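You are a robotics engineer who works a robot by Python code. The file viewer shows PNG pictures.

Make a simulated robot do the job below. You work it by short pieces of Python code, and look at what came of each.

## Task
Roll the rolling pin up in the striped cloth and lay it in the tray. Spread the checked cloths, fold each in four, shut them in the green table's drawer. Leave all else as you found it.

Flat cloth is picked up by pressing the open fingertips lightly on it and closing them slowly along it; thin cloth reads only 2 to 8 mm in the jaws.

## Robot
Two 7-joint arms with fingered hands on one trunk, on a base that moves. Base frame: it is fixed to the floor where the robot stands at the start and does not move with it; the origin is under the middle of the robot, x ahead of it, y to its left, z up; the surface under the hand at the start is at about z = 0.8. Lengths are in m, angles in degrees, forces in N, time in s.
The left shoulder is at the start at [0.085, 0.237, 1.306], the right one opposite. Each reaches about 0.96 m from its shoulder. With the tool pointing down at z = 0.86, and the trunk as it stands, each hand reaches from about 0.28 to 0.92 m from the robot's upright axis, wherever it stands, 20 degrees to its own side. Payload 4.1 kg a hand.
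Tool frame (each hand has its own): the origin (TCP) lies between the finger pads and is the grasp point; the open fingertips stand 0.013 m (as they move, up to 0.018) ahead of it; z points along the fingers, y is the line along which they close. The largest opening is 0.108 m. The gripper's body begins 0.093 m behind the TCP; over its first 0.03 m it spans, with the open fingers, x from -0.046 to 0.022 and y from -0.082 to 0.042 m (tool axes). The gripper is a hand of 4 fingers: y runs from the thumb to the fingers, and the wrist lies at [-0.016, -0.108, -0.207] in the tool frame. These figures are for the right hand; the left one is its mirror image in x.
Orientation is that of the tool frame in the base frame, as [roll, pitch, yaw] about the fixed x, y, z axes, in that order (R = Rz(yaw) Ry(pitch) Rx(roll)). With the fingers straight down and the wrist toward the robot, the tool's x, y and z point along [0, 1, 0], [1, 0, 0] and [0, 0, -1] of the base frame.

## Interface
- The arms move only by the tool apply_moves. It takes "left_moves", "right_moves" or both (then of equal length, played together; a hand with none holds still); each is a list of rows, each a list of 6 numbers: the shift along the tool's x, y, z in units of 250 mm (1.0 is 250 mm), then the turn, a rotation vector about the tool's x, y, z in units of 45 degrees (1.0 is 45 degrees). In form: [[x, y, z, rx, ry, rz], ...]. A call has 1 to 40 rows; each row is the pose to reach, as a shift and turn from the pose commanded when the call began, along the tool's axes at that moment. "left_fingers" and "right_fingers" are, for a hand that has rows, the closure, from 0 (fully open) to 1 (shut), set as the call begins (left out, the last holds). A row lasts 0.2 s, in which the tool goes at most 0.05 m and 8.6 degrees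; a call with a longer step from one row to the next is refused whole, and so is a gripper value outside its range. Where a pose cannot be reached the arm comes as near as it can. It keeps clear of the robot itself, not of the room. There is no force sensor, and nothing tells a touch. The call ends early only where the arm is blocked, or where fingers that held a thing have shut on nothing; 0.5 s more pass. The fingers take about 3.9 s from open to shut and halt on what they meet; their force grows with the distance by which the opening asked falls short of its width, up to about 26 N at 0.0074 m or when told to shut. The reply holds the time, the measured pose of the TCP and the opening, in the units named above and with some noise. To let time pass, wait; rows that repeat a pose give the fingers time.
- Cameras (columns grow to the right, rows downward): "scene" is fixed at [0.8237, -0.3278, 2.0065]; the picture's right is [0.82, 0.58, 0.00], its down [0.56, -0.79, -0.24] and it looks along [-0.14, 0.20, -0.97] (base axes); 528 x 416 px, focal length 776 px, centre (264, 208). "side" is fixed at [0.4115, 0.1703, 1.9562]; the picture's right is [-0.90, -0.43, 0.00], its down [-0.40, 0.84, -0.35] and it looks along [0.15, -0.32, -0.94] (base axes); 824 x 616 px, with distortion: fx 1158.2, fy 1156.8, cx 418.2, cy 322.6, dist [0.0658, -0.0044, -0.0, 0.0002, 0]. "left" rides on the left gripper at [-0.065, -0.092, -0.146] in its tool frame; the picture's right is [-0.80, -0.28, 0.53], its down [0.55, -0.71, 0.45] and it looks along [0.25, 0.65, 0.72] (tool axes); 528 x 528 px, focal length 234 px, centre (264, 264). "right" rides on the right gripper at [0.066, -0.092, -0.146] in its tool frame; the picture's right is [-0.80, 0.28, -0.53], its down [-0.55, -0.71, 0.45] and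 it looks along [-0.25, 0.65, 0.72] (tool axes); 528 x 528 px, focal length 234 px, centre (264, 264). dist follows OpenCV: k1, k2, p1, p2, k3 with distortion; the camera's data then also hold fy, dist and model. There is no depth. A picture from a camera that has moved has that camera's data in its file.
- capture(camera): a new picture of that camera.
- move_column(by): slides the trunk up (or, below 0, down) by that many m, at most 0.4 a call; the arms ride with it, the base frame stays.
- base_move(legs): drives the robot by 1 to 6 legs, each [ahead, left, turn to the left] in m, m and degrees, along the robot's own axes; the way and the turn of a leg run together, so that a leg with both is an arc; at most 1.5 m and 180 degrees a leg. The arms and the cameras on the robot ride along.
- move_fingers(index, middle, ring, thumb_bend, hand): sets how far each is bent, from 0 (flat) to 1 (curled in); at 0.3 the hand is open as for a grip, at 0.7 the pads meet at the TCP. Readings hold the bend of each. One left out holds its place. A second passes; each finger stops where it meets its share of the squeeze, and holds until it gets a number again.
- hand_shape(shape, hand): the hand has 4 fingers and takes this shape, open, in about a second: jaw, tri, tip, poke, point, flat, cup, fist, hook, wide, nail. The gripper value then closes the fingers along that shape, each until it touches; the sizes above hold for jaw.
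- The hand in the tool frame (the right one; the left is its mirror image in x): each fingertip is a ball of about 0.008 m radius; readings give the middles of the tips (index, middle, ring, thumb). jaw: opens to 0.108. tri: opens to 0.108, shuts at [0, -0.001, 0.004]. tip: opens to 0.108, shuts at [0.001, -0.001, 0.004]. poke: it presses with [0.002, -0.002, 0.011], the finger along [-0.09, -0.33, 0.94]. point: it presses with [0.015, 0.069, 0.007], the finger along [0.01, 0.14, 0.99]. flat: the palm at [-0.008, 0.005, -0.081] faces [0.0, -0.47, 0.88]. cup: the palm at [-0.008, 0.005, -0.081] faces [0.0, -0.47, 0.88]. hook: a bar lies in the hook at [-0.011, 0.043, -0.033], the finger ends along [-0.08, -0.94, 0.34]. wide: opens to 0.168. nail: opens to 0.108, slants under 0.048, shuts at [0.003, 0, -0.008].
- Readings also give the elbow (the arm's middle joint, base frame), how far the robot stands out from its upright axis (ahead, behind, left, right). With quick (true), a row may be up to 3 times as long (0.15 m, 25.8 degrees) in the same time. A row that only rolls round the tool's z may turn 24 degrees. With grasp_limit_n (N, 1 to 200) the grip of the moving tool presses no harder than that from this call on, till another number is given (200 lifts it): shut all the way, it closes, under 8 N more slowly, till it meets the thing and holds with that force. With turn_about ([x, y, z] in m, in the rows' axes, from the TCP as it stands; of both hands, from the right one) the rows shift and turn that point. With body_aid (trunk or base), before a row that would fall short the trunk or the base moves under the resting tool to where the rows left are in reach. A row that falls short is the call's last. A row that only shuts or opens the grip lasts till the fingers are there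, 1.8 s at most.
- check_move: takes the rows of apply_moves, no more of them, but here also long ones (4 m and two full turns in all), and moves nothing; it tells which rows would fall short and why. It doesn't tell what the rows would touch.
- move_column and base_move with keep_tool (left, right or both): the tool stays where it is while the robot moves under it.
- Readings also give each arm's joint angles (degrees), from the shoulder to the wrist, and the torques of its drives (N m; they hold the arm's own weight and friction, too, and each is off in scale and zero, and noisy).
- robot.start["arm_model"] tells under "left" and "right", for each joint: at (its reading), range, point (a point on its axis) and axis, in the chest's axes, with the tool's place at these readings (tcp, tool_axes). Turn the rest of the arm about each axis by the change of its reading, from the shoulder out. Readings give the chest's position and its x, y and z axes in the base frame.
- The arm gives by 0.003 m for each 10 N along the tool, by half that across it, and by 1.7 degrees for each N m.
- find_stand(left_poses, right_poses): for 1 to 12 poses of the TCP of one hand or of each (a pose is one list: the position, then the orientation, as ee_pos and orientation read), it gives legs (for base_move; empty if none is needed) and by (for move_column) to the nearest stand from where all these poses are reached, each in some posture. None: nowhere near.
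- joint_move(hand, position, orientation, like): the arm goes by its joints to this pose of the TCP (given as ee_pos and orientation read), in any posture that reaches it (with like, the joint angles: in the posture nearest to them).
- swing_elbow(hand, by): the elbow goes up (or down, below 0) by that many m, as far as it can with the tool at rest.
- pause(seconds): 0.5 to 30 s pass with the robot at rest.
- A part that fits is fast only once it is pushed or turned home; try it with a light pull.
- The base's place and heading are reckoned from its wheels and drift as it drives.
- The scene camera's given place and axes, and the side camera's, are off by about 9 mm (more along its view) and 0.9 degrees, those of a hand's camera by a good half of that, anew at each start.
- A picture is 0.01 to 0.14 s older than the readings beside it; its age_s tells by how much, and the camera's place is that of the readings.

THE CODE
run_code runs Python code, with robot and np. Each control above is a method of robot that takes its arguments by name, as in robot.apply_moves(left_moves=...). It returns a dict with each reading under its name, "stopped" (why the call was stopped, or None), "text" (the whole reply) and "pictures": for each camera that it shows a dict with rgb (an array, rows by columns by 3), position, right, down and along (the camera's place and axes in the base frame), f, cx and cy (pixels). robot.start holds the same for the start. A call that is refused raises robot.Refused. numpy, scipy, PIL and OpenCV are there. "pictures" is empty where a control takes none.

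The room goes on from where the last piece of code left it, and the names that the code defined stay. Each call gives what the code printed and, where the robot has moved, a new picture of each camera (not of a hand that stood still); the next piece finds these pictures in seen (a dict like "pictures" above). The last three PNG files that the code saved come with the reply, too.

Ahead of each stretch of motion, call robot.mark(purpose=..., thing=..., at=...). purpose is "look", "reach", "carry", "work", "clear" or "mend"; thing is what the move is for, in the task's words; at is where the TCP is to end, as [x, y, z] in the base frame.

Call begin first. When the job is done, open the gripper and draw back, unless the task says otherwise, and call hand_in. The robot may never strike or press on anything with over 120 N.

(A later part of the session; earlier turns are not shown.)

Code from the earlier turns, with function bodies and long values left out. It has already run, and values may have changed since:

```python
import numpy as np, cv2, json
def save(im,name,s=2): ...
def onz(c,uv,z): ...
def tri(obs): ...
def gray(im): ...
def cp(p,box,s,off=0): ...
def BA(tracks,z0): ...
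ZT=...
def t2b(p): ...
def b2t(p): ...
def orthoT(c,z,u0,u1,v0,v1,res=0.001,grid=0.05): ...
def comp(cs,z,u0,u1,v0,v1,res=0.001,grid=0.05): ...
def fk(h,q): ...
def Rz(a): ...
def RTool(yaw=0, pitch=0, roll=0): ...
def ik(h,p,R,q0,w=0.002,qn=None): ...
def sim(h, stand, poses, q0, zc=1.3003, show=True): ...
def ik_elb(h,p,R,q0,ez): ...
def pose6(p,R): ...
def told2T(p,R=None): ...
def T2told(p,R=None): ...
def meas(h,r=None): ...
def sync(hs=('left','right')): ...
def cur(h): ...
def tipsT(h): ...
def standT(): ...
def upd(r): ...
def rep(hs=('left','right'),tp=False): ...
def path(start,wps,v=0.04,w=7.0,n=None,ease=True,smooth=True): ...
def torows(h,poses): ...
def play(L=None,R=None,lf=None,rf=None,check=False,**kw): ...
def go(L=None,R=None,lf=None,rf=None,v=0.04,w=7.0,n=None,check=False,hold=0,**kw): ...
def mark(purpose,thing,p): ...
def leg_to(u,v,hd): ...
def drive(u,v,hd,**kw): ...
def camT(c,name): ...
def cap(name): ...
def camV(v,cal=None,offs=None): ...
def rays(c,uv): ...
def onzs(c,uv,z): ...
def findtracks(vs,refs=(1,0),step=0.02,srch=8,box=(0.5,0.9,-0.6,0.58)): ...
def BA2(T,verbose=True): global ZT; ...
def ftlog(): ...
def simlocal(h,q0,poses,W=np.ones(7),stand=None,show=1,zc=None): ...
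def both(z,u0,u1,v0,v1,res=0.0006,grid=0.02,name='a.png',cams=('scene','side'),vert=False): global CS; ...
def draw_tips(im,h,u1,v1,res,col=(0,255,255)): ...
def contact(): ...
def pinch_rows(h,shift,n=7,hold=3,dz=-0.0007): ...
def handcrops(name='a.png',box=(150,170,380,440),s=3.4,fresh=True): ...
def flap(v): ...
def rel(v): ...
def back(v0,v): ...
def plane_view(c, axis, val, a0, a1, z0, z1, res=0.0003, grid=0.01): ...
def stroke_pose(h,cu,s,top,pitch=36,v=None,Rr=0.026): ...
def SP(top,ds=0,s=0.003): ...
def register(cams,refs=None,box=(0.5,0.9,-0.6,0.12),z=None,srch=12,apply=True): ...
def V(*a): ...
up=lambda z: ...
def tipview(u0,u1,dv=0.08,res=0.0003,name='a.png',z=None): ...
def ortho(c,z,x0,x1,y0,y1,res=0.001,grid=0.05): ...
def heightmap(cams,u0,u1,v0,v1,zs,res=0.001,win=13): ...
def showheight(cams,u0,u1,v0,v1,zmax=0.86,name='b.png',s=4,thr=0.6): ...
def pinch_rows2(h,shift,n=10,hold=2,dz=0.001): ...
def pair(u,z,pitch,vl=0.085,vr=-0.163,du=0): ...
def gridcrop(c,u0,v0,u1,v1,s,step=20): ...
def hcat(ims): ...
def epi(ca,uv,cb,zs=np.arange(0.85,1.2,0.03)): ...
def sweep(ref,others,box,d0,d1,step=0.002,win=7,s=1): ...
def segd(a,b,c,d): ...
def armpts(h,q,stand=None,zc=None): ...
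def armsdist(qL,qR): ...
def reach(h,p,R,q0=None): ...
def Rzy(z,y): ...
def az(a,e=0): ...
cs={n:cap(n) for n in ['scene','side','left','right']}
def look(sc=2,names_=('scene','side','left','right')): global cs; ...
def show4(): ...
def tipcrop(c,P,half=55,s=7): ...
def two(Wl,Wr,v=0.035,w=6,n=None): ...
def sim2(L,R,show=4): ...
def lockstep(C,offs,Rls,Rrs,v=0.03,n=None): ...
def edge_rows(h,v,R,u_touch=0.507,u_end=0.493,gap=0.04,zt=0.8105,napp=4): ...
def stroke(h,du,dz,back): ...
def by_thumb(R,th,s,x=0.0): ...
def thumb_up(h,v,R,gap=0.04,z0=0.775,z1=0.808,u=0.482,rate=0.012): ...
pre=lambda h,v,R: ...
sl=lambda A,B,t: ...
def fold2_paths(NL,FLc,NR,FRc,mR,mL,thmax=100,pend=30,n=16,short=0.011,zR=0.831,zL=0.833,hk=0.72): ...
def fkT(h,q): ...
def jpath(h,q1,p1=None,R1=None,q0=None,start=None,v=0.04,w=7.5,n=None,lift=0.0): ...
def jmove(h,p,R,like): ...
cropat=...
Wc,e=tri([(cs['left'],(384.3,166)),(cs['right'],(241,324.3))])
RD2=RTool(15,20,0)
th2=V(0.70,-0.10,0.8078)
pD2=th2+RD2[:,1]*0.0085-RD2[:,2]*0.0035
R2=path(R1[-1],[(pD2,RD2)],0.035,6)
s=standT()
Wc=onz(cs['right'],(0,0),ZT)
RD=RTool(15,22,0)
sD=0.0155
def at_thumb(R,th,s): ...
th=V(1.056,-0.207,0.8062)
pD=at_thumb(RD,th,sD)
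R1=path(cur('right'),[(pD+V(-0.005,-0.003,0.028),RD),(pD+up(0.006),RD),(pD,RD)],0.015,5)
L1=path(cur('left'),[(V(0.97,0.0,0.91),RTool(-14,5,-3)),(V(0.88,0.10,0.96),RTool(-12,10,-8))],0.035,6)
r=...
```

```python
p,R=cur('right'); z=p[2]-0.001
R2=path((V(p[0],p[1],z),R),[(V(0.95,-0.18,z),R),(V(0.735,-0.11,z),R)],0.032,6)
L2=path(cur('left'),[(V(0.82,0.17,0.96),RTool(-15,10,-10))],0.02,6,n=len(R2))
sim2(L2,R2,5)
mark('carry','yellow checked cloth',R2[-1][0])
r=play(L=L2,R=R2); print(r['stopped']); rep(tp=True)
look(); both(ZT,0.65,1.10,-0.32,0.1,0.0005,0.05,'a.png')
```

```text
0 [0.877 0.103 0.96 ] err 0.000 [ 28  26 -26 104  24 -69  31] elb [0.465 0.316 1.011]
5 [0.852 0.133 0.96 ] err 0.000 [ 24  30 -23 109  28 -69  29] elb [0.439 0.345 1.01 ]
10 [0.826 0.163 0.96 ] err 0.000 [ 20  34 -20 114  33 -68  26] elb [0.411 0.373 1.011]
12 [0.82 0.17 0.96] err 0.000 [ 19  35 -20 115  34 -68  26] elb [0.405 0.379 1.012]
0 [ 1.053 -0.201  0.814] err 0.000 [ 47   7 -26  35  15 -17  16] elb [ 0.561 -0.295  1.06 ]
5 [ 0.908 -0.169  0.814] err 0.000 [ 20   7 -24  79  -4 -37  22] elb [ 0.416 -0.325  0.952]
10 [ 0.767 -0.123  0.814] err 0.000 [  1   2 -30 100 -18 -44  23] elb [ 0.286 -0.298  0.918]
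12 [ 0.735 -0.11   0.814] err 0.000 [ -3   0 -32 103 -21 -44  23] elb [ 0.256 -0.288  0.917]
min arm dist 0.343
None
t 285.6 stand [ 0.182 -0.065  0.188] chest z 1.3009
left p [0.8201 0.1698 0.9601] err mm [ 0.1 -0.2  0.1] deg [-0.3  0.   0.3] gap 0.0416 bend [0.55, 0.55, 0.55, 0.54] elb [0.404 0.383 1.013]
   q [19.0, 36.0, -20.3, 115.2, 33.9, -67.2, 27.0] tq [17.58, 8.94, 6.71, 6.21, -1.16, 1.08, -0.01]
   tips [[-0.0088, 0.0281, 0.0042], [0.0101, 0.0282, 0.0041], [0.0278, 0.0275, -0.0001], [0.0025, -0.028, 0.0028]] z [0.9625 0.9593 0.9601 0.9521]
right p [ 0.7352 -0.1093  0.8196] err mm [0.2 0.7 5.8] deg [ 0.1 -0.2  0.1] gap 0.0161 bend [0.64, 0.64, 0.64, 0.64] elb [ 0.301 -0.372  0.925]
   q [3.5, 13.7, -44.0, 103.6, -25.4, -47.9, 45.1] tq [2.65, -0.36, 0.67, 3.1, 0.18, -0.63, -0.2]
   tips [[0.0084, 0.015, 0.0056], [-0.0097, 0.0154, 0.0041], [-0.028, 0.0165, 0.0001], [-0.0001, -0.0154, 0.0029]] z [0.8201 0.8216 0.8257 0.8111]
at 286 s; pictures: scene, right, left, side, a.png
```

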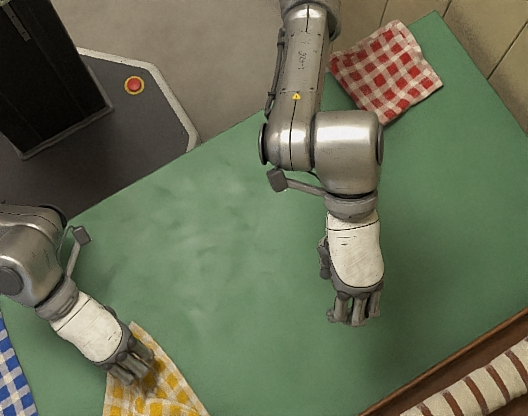

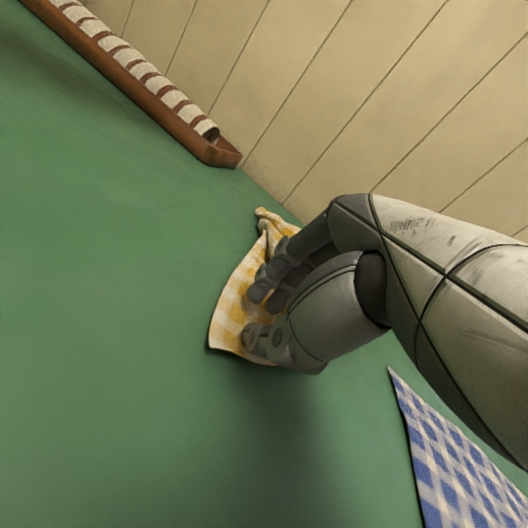

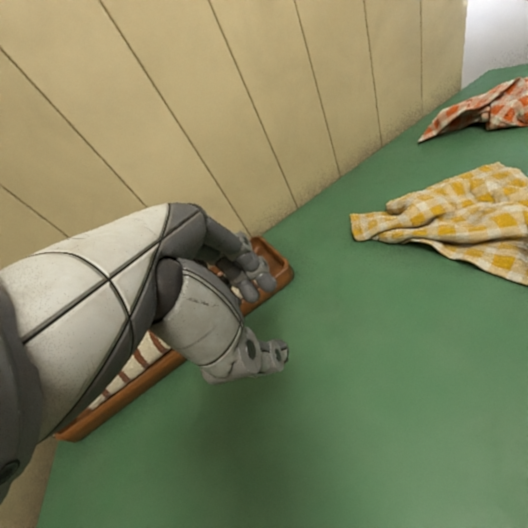

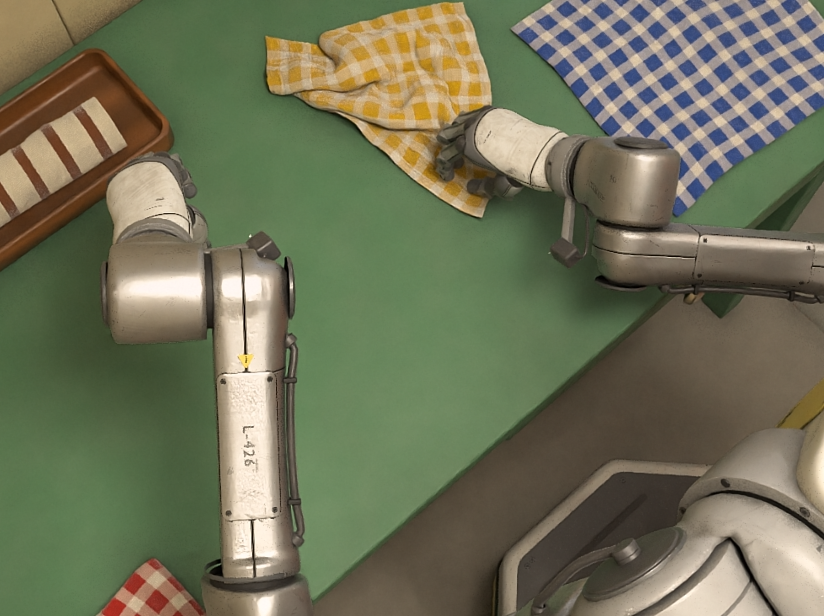

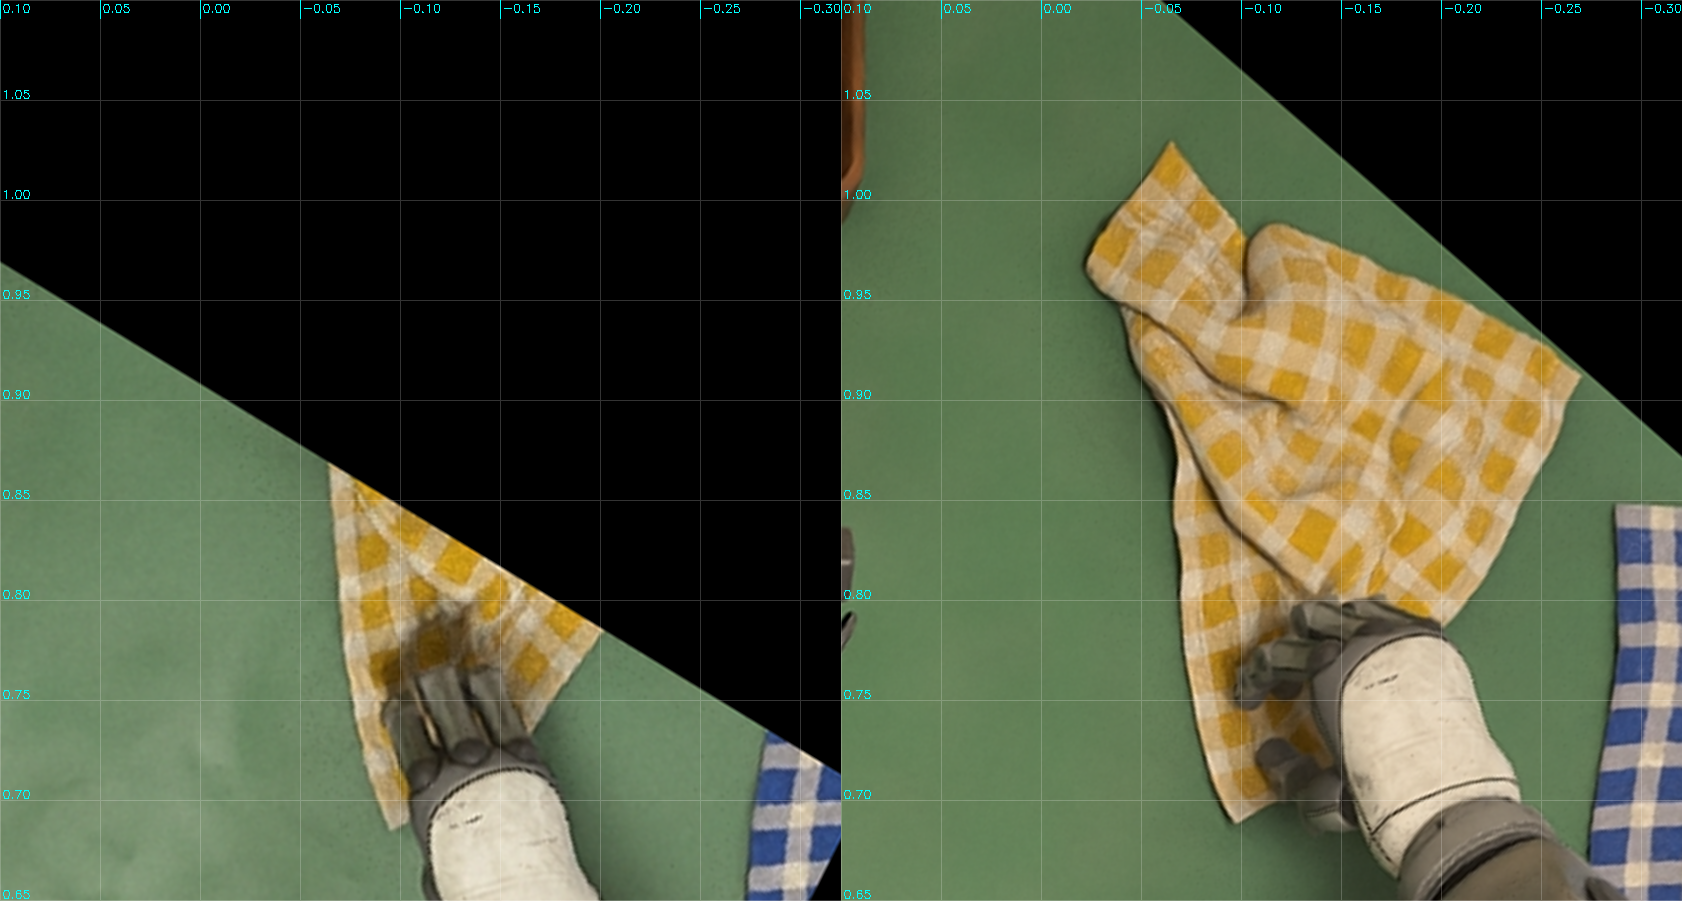

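```python
p,R=cur('right')
r=play(R=[(p+V(-0.004,0.004,0.003),R)]); rep(('right',))
mark('carry','yellow checked cloth',V(0.53,-0.07,0.817))
r=drive(-0.025,-0.03,0.19); print(r['stopped']); 
def sync_keep(): pass
rep(tp=True)
look(); both(ZT,0.42,0.92,-0.32,0.2,0.0006,0.05,'a.png')
```

```text
t 286.3 stand [ 0.182 -0.065  0.188] chest z 1.3009
right p [ 0.7308 -0.1058  0.8212] err mm [-0.2  0.2  4.4] deg [0.1 0.  0.1] gap 0.0136 bend [0.64, 0.64, 0.64, 0.65] elb [ 0.298 -0.369  0.924]
   q [3.1, 13.3, -44.4, 104.2, -25.8, -48.7, 44.9] tq [3.26, -1.49, 0.86, 3.74, 0.02, -0.25, -0.12]
None
t 288.2 stand [-0.027 -0.029  0.088] chest z 1.3009
left p [0.6103 0.2042 0.96  ] err mm [0. 0. 0.] deg [0. 0. 0.] gap 0.0416 bend [0.55, 0.55, 0.55, 0.54] elb [0.195 0.418 1.013]
   q [19.1, 35.9, -20.3, 115.0, 33.9, -67.2, 26.9] tq [17.44, 9.57, 6.58, 7.16, -1.18, 1.05, 0.17]
   tips [[-0.0088, 0.0281, 0.0042], [0.0101, 0.0282, 0.0041], [0.0278, 0.0275, -0.0001], [0.0025, -0.028, 0.0028]] z [0.9624 0.9592 0.9601 0.952 ]
right p [ 0.5189 -0.0705  0.8204] err mm [0. 0. 0.] deg [0. 0. 0.] gap 0.0152 bend [0.64, 0.64, 0.64, 0.64] elb [ 0.087 -0.333  0.924]
   q [3.0, 13.3, -44.4, 104.2, -25.7, -48.8, 44.9] tq [4.61, -0.57, 2.11, 3.86, -0.69, 0.14, -0.13]
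   tips [[0.0084, 0.015, 0.0056], [-0.0097, 0.0154, 0.0041], [-0.028, 0.0165, 0.0001], [-0.0003, -0.0167, 0.0028]] z [0.8208 0.8223 0.8264 0.8116]
at 288 s; pictures: scene, right, left, side, a.png
```

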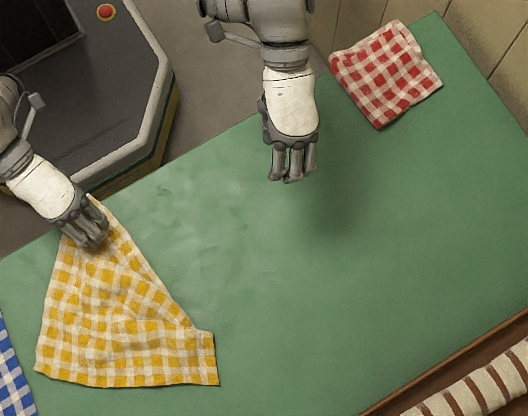

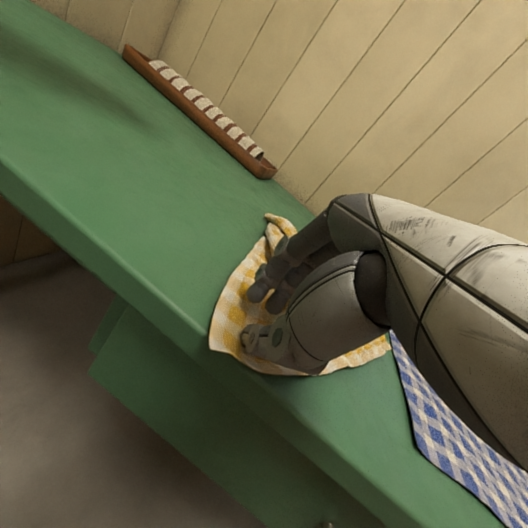

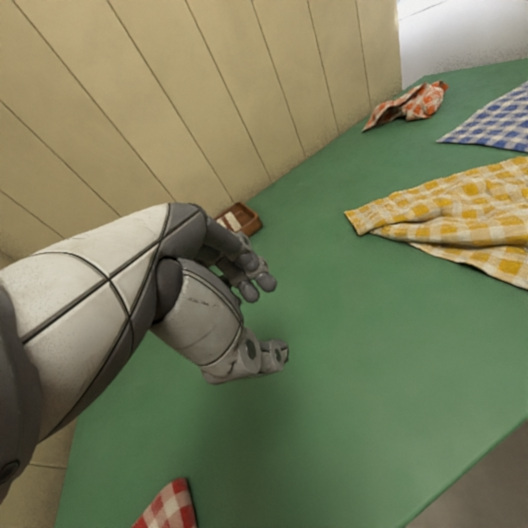

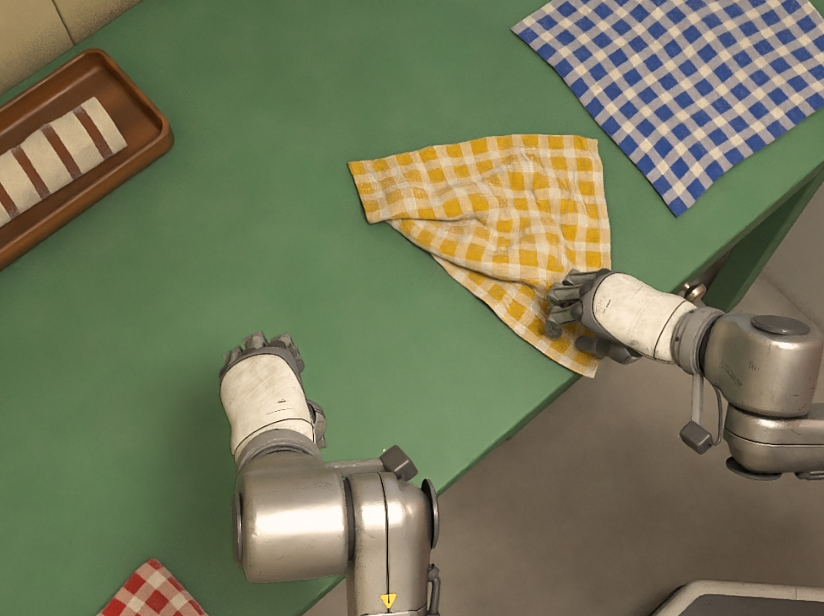

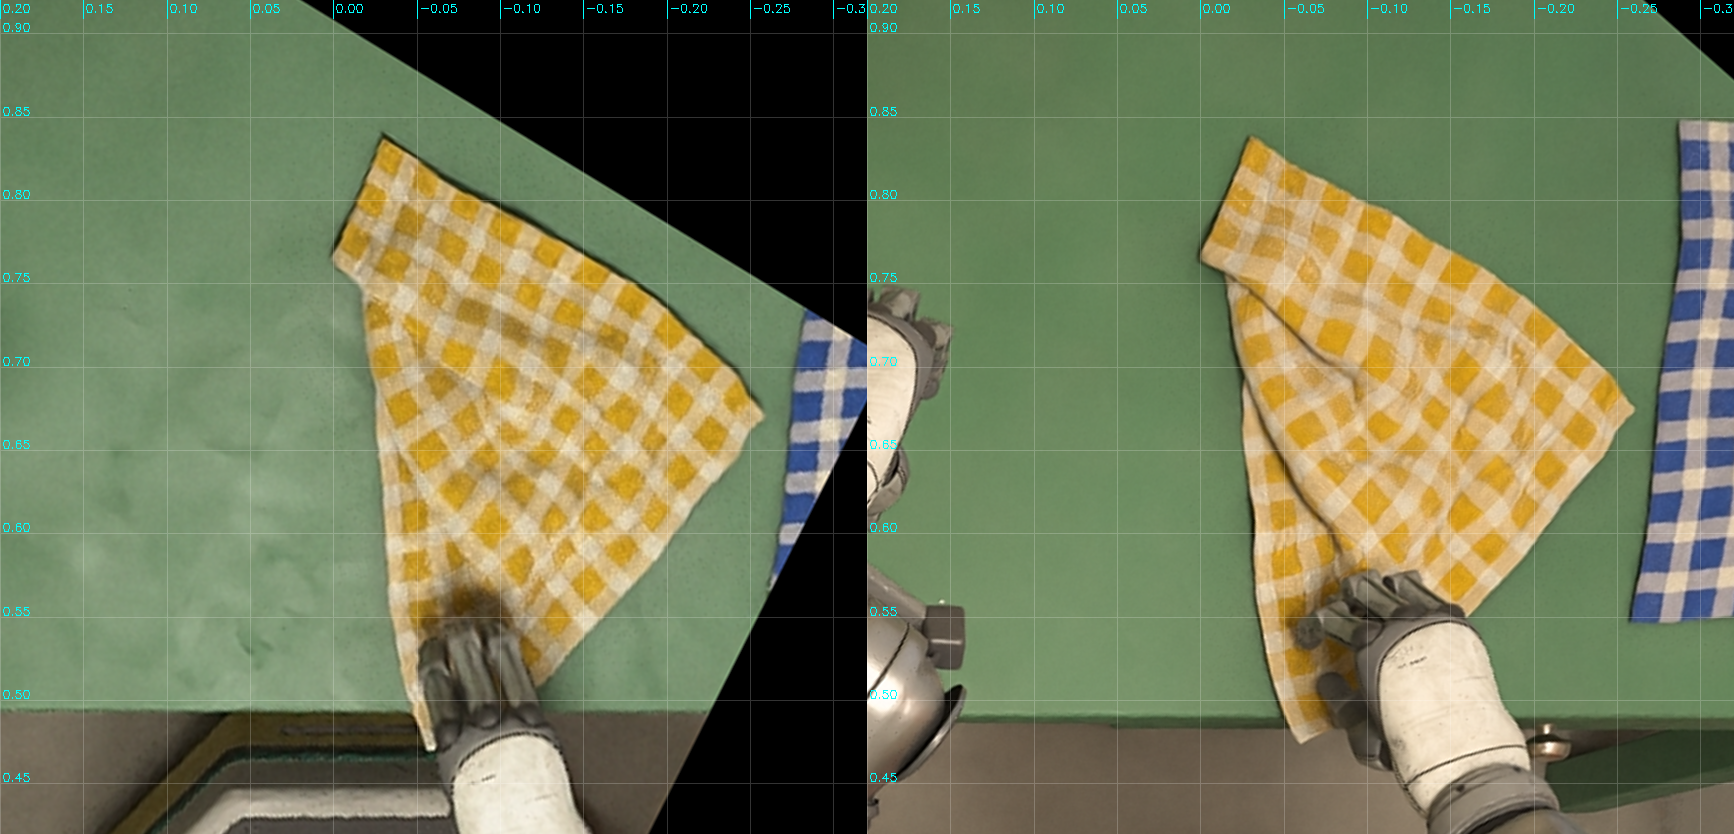

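```python
p,R=cur('right')
R2=path((p,R),[(V(0.516,0.105,p[2]),RTool(25,22,0))],0.03,6)
L2=path(cur('left'),[(V(0.52,0.30,0.93),RTool(-15,35,-8))],0.03,6,n=len(R2))
sim2(L2,R2,3); r=play(L=L2,R=R2,check=True)
if 'every row is in reach' in r['text']:
    mark('carry','yellow checked cloth',R2[-1][0])
    r=play(L=L2,R=R2); print(r['stopped']); rep(tp=True)
    look(); both(ZT,0.42,0.85,-0.25,0.25,0.0006,0.05,'a.png')
```

```text
0 [0.603 0.212 0.958] err 0.000 [ 16  36 -19 116  33 -65  26] elb [0.179 0.422 1.009]
3 [0.562 0.255 0.944] err 0.000 [  2  38 -14 121  30 -48  20] elb [0.086 0.439 0.995]
6 [0.525 0.295 0.932] err 0.000 [-10  39 -10 122  33 -29  12] elb [0.007 0.448 1.   ]
7 [0.52 0.3  0.93] err 0.000 [-11  40  -9 122  33 -27  10] elb [-0.002  0.45   1.003]
0 [ 0.519 -0.056  0.82 ] err 0.000 [  4  12 -45 103 -26 -49  45] elb [ 0.091 -0.325  0.923]
3 [0.517 0.023 0.82 ] err 0.000 [  7   5 -49  97 -28 -49  44] elb [ 0.112 -0.279  0.923]
6 [0.516 0.096 0.82 ] err 0.000 [ 11  -1 -52  89 -29 -48  45] elb [ 0.133 -0.234  0.928]
7 [0.516 0.105 0.82 ] err 0.000 [ 12  -2 -53  88 -30 -48  45] elb [ 0.135 -0.228  0.929]
min arm dist 0.241
every row is in reach
left fingertips at the last pose, as now bent (base frame): [[0.613, 0.042, 0.944], [0.625, 0.056, 0.941], [0.636, 0.071, 0.943], [0.584, 0.079, 0.911]]
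right fingertips at the last pose, as now bent (base frame): [[0.535, -0.105, 0.82], [0.535, -0.124, 0.821], [0.535, -0.142, 0.825], [0.505, -0.115, 0.81]]
None
t 290.4 stand [-0.027 -0.029  0.088] chest z 1.3012
left p [0.5207 0.3005 0.93  ] err mm [0.7 0.5 0. ] deg [-0.  -0.1  0. ] gap 0.0416 bend [0.55, 0.55, 0.55, 0.54] elb [-0.003  0.45   1.003]
   q [-11.2, 39.5, -9.4, 122.0, 33.2, -26.6, 10.4] tq [7.86, 9.9, 5.85, 7.87, -1.07, 1.1, 0.18]
   tips [[-0.0088, 0.0281, 0.0042], [0.0101, 0.0282, 0.0041], [0.0278, 0.0275, -0.0001], [0.0016, -0.0282, 0.0034]] z [0.9438 0.9418 0.9428 0.9108]
right p [0.5164 0.1055 0.8202] err mm [ 0.4  0.5 -0.2] deg [ 0.1 -0.  -0. ] gap 0.0131 bend [0.64, 0.64, 0.64, 0.65] elb [ 0.173 -0.261  0.938]
   q [17.4, 4.2, -60.3, 88.9, -28.6, -51.0, 56.2] tq [7.64, -4.9, 2.87, 6.76, -1.76, 0.67, -0.12]
   tips [[0.0084, 0.015, 0.0056], [-0.0097, 0.0154, 0.0041], [-0.028, 0.0165, 0.0001], [0.0003, -0.0155, 0.0041]] z [0.8207 0.8222 0.8263 0.8106]
at 290 s; pictures: scene, right, left, side, a.png
```

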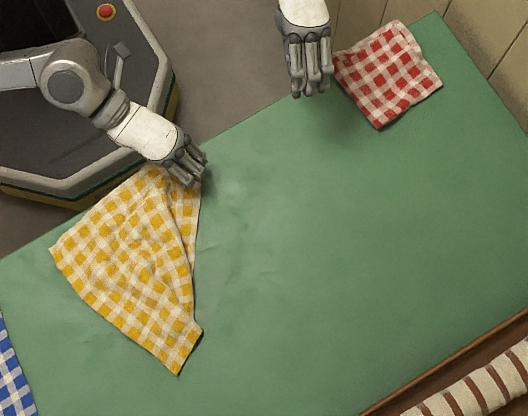

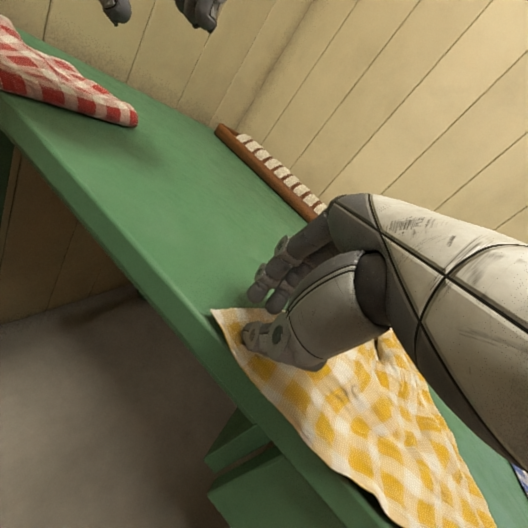

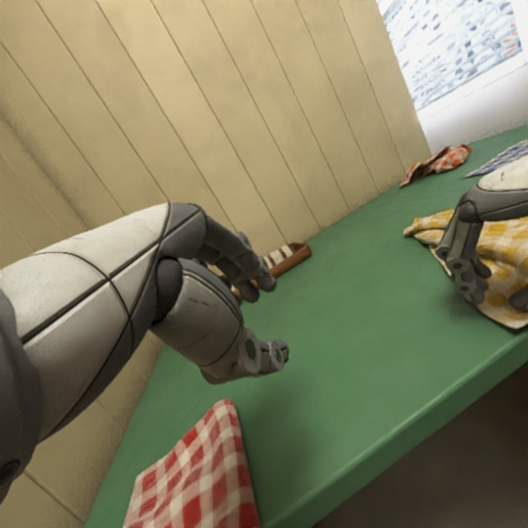

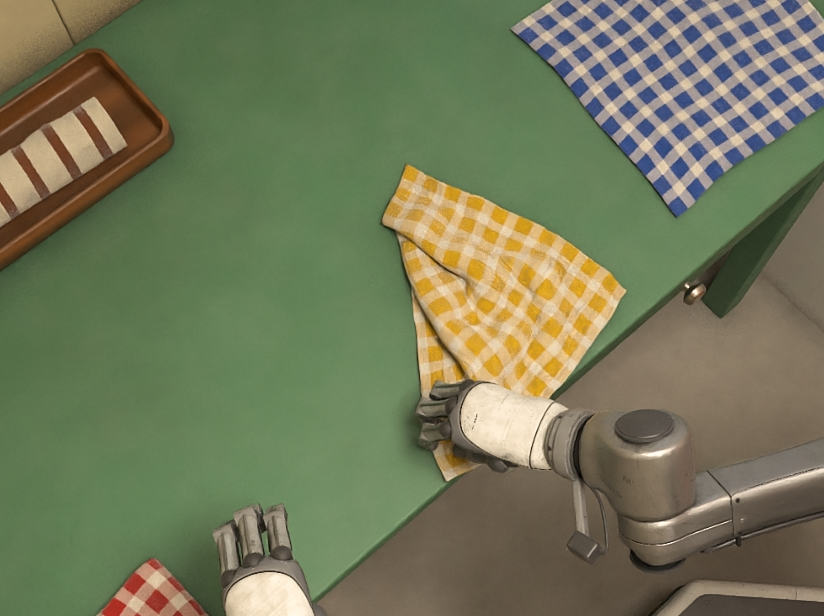

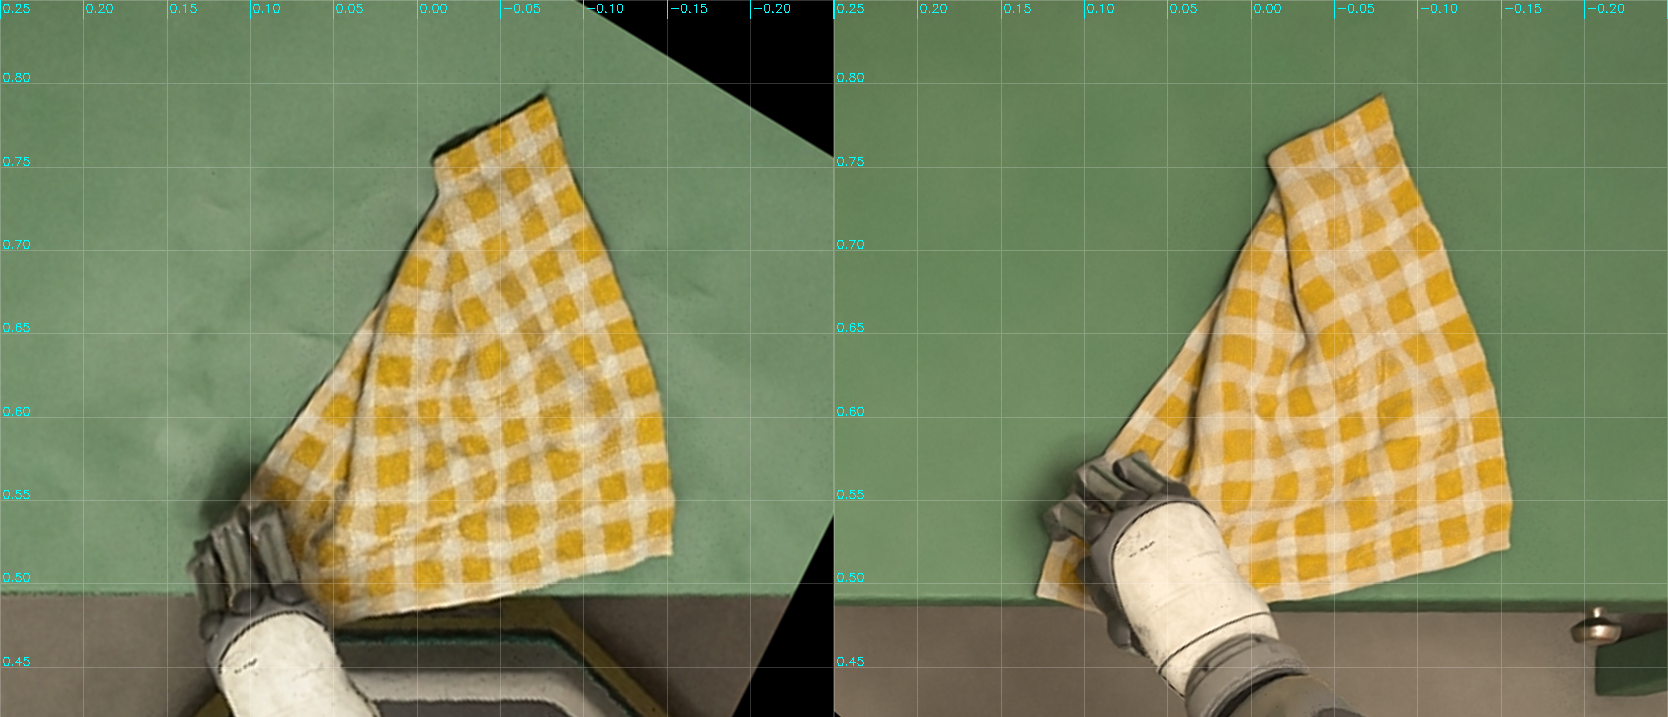

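```python
def at_fingers(R,f,s): return np.array(f)-R[:,1]*s-R[:,2]*0.004
GL=RTool(-14,60,-3); GR=RTool(20,60,3)
pr,Rr=cur('right'); pl,Rl=cur('left')
sR=0.095/2+0.008; sL=0.05/2+0.008
fR=V(0.545,-0.128,0.822); fL=V(0.522,0.102,0.822)
pRa=at_fingers(GR,fR,sR); pLa=at_fingers(GL,fL,sL)
Wr=[(pr+V(-0.003,-0.005,0.03),Rr),(V(0.47,-0.02,0.885),RTool(30,36,0)),(V(0.445,-0.13,0.86),RTool(26,52,3)),(pRa+V(-0.055,-0.018,0.012),GR),(pRa+V(-0.02,-0.007,0.0),GR),(pRa,GR)]
Wl=[(V(0.47,0.24,0.90),RTool(-15,46,-6)),(V(0.445,0.15,0.85),RTool(-14,56,-4)),(pLa+V(-0.045,0.011,0.008),GL),(pLa+V(-0.02,0.005,0.0),GL),(pLa,GL)]
L,R_=two(Wl,Wr,0.034,6.5); print(len(L),pRa,pLa); sim2(L,R_,2); r=play(L=L,R=R_,check=True)
print([round(np.linalg.norm((a[0]+a[1]@V(-0.065,-0.092,-0.146))-(b[0]+b[1]@V(0.066,-0.092,-0.146))),3) for a,b in zip(L,R_)])
```

```text
14 [ 0.5157 -0.1389  0.7759] [0.5027 0.107  0.7954]
0 [0.511 0.292 0.926] err 0.000 [-13  37 -10 123  31 -25   9] elb [-0.015  0.438  0.996]
2 [0.481 0.259 0.91 ] err 0.000 [-19  30 -12 124  26 -17   4] elb [-0.057  0.394  0.977]
4 [0.462 0.221 0.891] err 0.000 [-22  23 -16 122  22  -8  -2] elb [-0.084  0.348  0.963]
6 [0.449 0.181 0.871] err 0.000 [-24  17 -20 118  19   0  -7] elb [-0.099  0.306  0.954]
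8 [0.445 0.144 0.843] err 0.000 [-24  13 -24 111  17  10 -12] elb [-0.098  0.276  0.947]
10 [0.456 0.119 0.805] err 0.000 [-21  11 -27 100  18  20 -15] elb [-0.074  0.261  0.936]
12 [0.495 0.109 0.795] err 0.000 [-15   9 -26  94  19  20 -15] elb [-0.036  0.252  0.926]
13 [0.503 0.107 0.795] err 0.000 [-14   8 -26  94  19  20 -16] elb [-0.029  0.249  0.924]
0 [0.515 0.103 0.839] err 0.000 [ 18   4 -60  92 -27 -54  54] elb [ 0.178 -0.263  0.94 ]
2 [0.495 0.056 0.874] err 0.000 [ 14  13 -60 104 -30 -50  54] elb [ 0.151 -0.323  0.936]
4 [ 0.474 -0.007  0.885] err 0.000 [  7  22 -57 111 -35 -40  57] elb [ 0.106 -0.388  0.941]
6 [ 0.456 -0.071  0.88 ] err 0.000 [ -7  24 -45 110 -50 -19  65] elb [ 0.017 -0.406  0.943]
8 [ 0.445 -0.132  0.859] err 0.000 [-22   4 -16 101 -62  21  62] elb [-0.079 -0.283  0.935]
10 [ 0.456 -0.156  0.798] err 0.000 [-20  -8  -4  85 -52  38  41] elb [-0.057 -0.212  0.933]
12 [ 0.505 -0.143  0.776] err 0.000 [-12 -11   0  75 -48  40  34] elb [-0.003 -0.198  0.925]
13 [ 0.516 -0.139  0.776] err 0.000 [-10 -11   0  73 -48  40  34] elb [ 0.007 -0.197  0.925]
min arm dist 0.221
every row is in reach
left fingertips at the last pose, as now bent (base frame): [[0.515, -0.124, 0.818], [0.527, -0.109, 0.817], [0.536, -0.093, 0.819], [0.499, -0.098, 0.769]]
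right fingertips at the last pose, as now bent (base frame): [[0.435, -0.33, 0.786], [0.434, -0.349, 0.786], [0.431, -0.367, 0.788], [0.419, -0.338, 0.759]]
[np.float64(0.196), np.float64(0.198), np.float64(0.214), np.float64(0.231), np.float64(0.247), np.float64(0.26), np.float64(0.271), np.float64(0.281), np.float64(0.289), np.float64(0.281), np.float64(0.27), np.float64(0.257), np.float64(0.245), np.float64(0.239)]
at 290 s; pictures: scene, side
```

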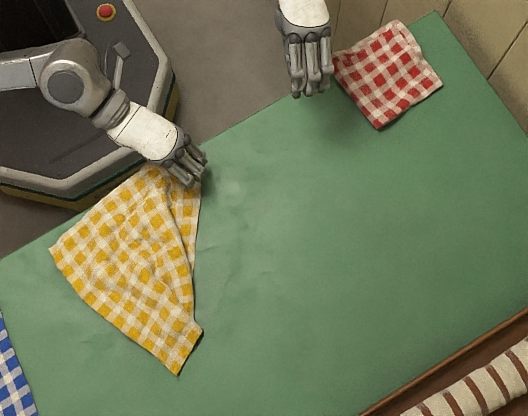

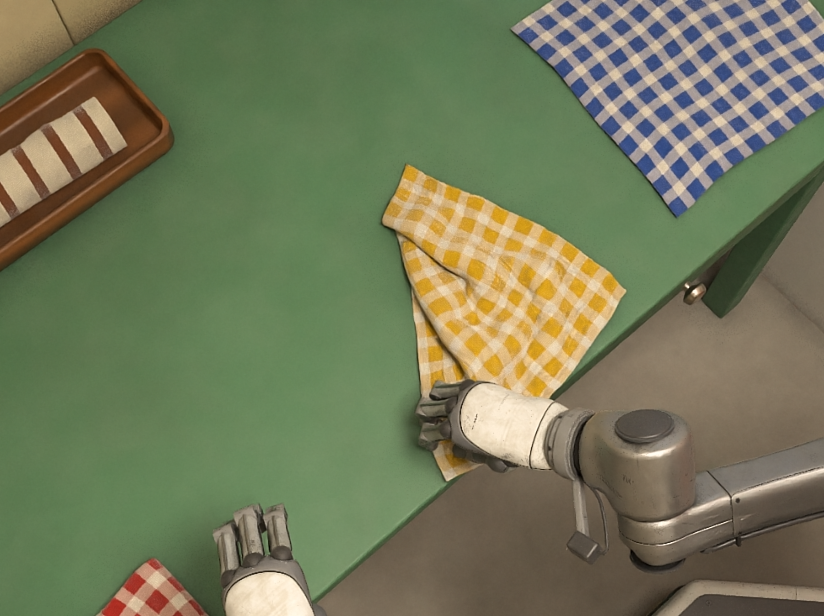

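```python
GR=RTool(22,60,3); sL=0.06/2+0.008
fR=V(0.545,-0.128,0.824); fL=V(0.522,0.102,0.822)
pRa=at_fingers(GR,fR,sR); pLa=at_fingers(GL,fL,sL)
Wr=[(pr+V(-0.003,-0.005,0.035),Rr),(V(0.465,-0.03,0.895),RTool(36,34,0)),(V(0.44,-0.14,0.865),RTool(34,52,0)),(pRa+V(-0.062,-0.022,0.014),RTool(26,60,2)),(pRa+V(-0.02,-0.007,0.002),GR),(pRa,GR)]
Wl=[(V(0.47,0.24,0.90),RTool(-15,46,-6)),(V(0.445,0.15,0.85),RTool(-14,56,-4)),(pLa+V(-0.048,0.011,0.008),GL),(pLa+V(-0.02,0.005,0.0),GL),(pLa,GL)]
L,R_=two(Wl,Wr,0.034,6.5,n=17)
r=play(L=L,R=R_,check=True)
if 'every row is in reach' in r['text']:
    mark('reach','yellow checked cloth',R_[-1][0])
    r=play(L=L,R=R_,lf=0.445,rf=0.12); print(r['stopped']); rep(tp=True); print(np.round(tipsT('left'),4),np.round(tipsT('right'),4))
    look(); both(ZT,0.42,0.62,-0.22,0.2,0.0005,0.02,'a.png')
    save(hcat([tipcrop(cs['scene'],tipsT('left')[:3],40,9),tipcrop(cs['side'],tipsT('right')[:3],60,6)]),'b.png',1)
```

```text
every row is in reach
left fingertips at the last pose, as now bent (base frame): [[0.513, -0.122, 0.814], [0.525, -0.108, 0.813], [0.534, -0.092, 0.815], [0.497, -0.096, 0.764]]
right fingertips at the last pose, as now bent (base frame): [[0.435, -0.331, 0.787], [0.434, -0.35, 0.787], [0.432, -0.368, 0.79], [0.419, -0.339, 0.761]]
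None
t 295.1 stand [-0.027 -0.029  0.088] chest z 1.3005
left p [0.4998 0.1074 0.7916] err mm [-0.5 -0.2  0.5] deg [0.  0.1 0.1] gap 0.0582 bend [0.48, 0.48, 0.48, 0.51] elb [-0.031  0.248  0.924]
   q [-14.5, 8.0, -25.9, 93.2, 18.3, 20.7, -15.0] tq [4.59, -0.79, 0.23, 9.24, -0.95, 1.24, 0.19]
   tips [[-0.0085, 0.0378, 0.0037], [0.0098, 0.037, 0.0043], [0.0279, 0.038, -0.0005], [0.0038, -0.038, 0.0032]] z [0.8227 0.8212 0.824  0.757 ]
right p [ 0.5185 -0.1405  0.7765] err mm [ 2.3 -0.6 -1.4] deg [0.1 0.2 0.2] gap 0.0984 bend [0.35, 0.35, 0.35, 0.33] elb [ 0.005 -0.254  0.918]
   q [-10.2, -1.0, -12.8, 76.3, -28.7, 32.9, 25.2] tq [3.94, -1.72, 0.33, 6.41, -0.65, 1.35, -0.08]
   tips [[0.0085, 0.0542, 0.005], [-0.0098, 0.0547, 0.0042], [-0.0278, 0.056, 0.002], [-0.0068, -0.0558, 0.0025]] z [0.8211 0.8214 0.8231 0.7268]
[[0.5188 0.0937 0.8227]
 [0.5242 0.1112 0.8212]
 [0.5258 0.1297 0.824 ]
 [0.485  0.1148 0.757 ]] [[ 0.5441 -0.1207  0.8211]
 [ 0.5514 -0.1375  0.8214]
 [ 0.5578 -0.1545  0.8231]
 [ 0.4973 -0.1561  0.7268]]
at 295 s; pictures: scene, right, left, side, a.png, b.png
```

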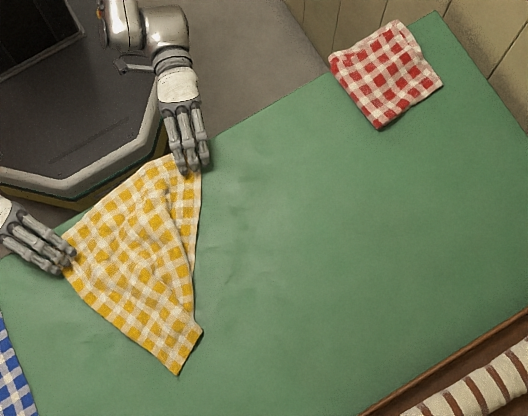

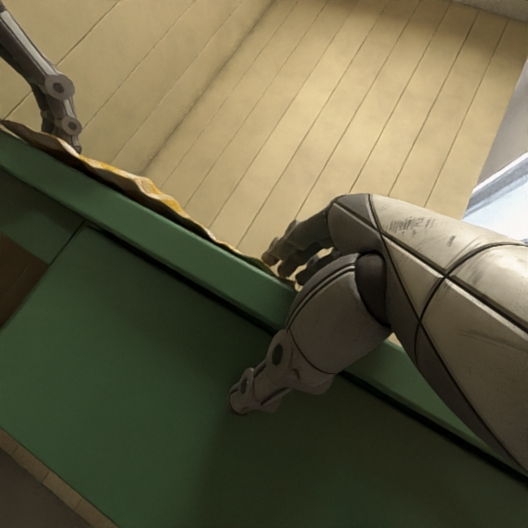

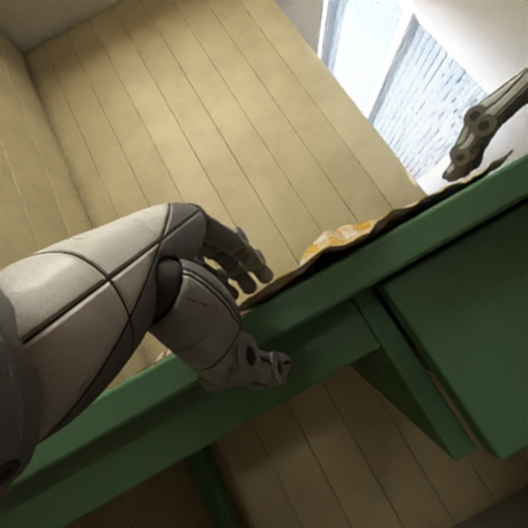

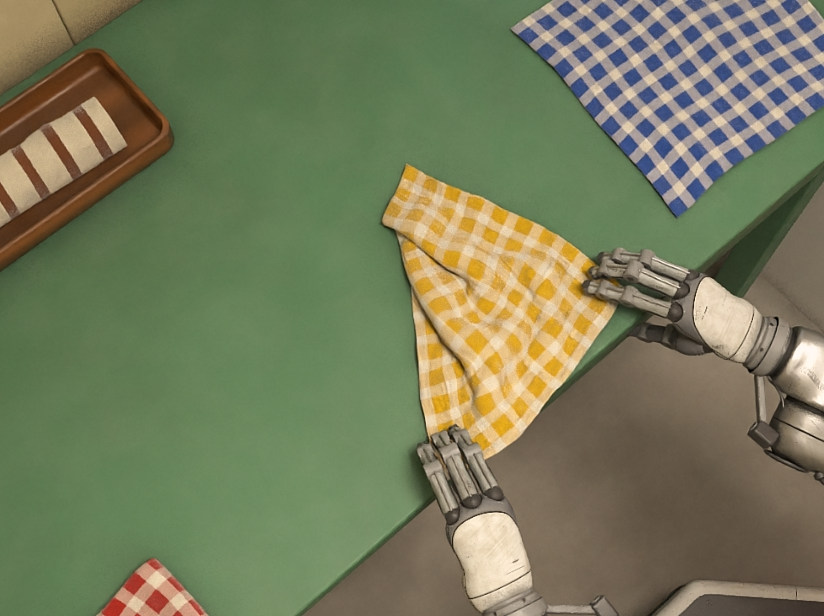

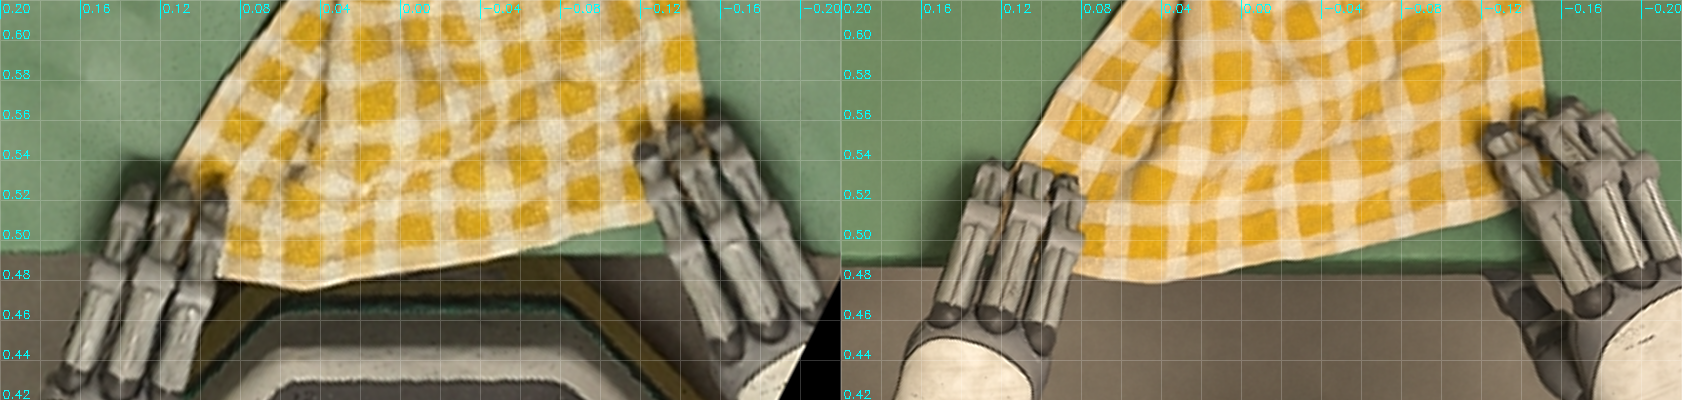

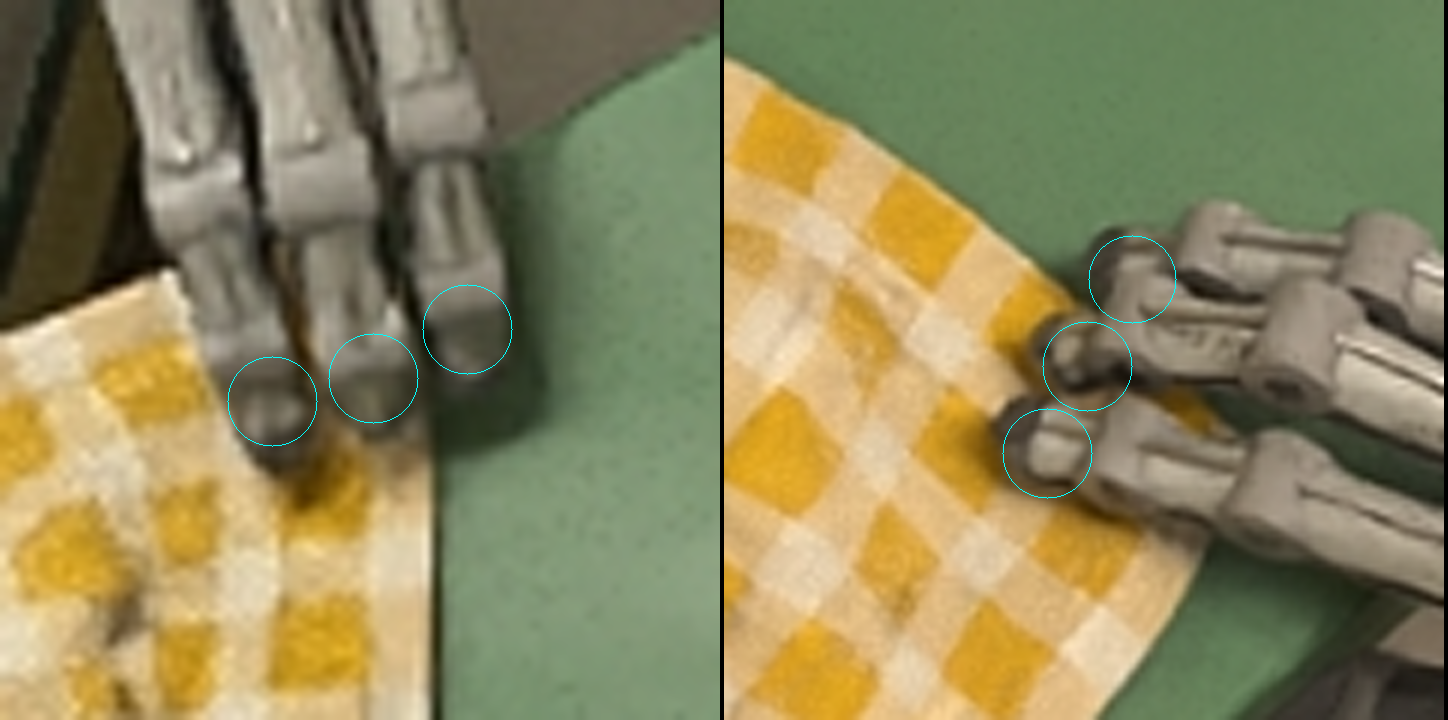

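```python
sync()
def press_drag(h,back,zt=0.8068,n=5,dv=0.0):
    p,R=cur(h); dz=zt-tipsT(h)[:2,2].mean(); b=p+up(dz)
    w=np.ones(n); w[0]=0.6; w[-1]=0.5; t=np.cumsum(w)/w.sum()
    return [(p+up(dz*0.6),R),(b,R),(b,R)]+[(b+V(-back*x,dv*x,0),R) for x in t]
L=press_drag('left',0.026); R_=press_drag('right',0.051,zt=0.8064)
mark('work','yellow checked cloth',R_[-1][0])
r=play(L=L,R=R_); print(r['stopped']); rep(tp=True); print(np.round(tipsT('left'),4),np.round(tipsT('right'),4))
look(); both(ZT,0.42,0.62,-0.22,0.2,0.0005,0.02,'a.png')
save(hcat([tipcrop(cs['left'],tipsT('left'),90,4),tipcrop(cs['right'],tipsT('right'),90,4)]),'b.png',1)
```

```text
None
t 297.1 stand [-0.027 -0.029  0.088] chest z 1.3006
left p [0.4741 0.1075 0.7771] err mm [0.3 0.1 0.6] deg [ 0.  -0.2  0.1] gap 0.0607 bend [0.47, 0.47, 0.48, 0.48] elb [-0.047  0.251  0.928]
   q [-16.8, 8.7, -27.4, 92.0, 17.8, 24.7, -15.0] tq [1.42, 0.76, -0.05, 5.83, -0.75, 0.13, 0.0]
   tips [[-0.0077, 0.0388, 0.004], [0.0094, 0.039, 0.0046], [0.0279, 0.038, -0.0005], [0.0038, -0.038, 0.0032]] z [0.8089 0.8084 0.8096 0.7425]
right p [ 0.4675 -0.1402  0.7624] err mm [-0.   0.2  0.8] deg [-0.  -0.1 -0. ] gap 0.0989 bend [0.34, 0.34, 0.35, 0.33] elb [-0.036 -0.255  0.924]
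   q [-16.3, -0.4, -15.1, 78.7, -26.3, 35.7, 21.5] tq [2.12, -2.32, 0.1, 5.43, -0.78, 0.99, -0.04]
   tips [[0.0085, 0.0542, 0.005], [-0.01, 0.0564, 0.0034], [-0.0278, 0.056, 0.002], [-0.0068, -0.0558, 0.0025]] z [0.8071 0.8092 0.8091 0.7127]
[[0.494  0.0944 0.8089]
 [0.4994 0.1106 0.8084]
 [0.4999 0.1298 0.8096]
 [0.4594 0.1149 0.7425]] [[ 0.493  -0.1205  0.8071]
 [ 0.5005 -0.1374  0.8092]
 [ 0.5067 -0.1542  0.8091]
 [ 0.4464 -0.1559  0.7127]]
at 297 s; pictures: scene, right, left, side, a.png, b.png
```

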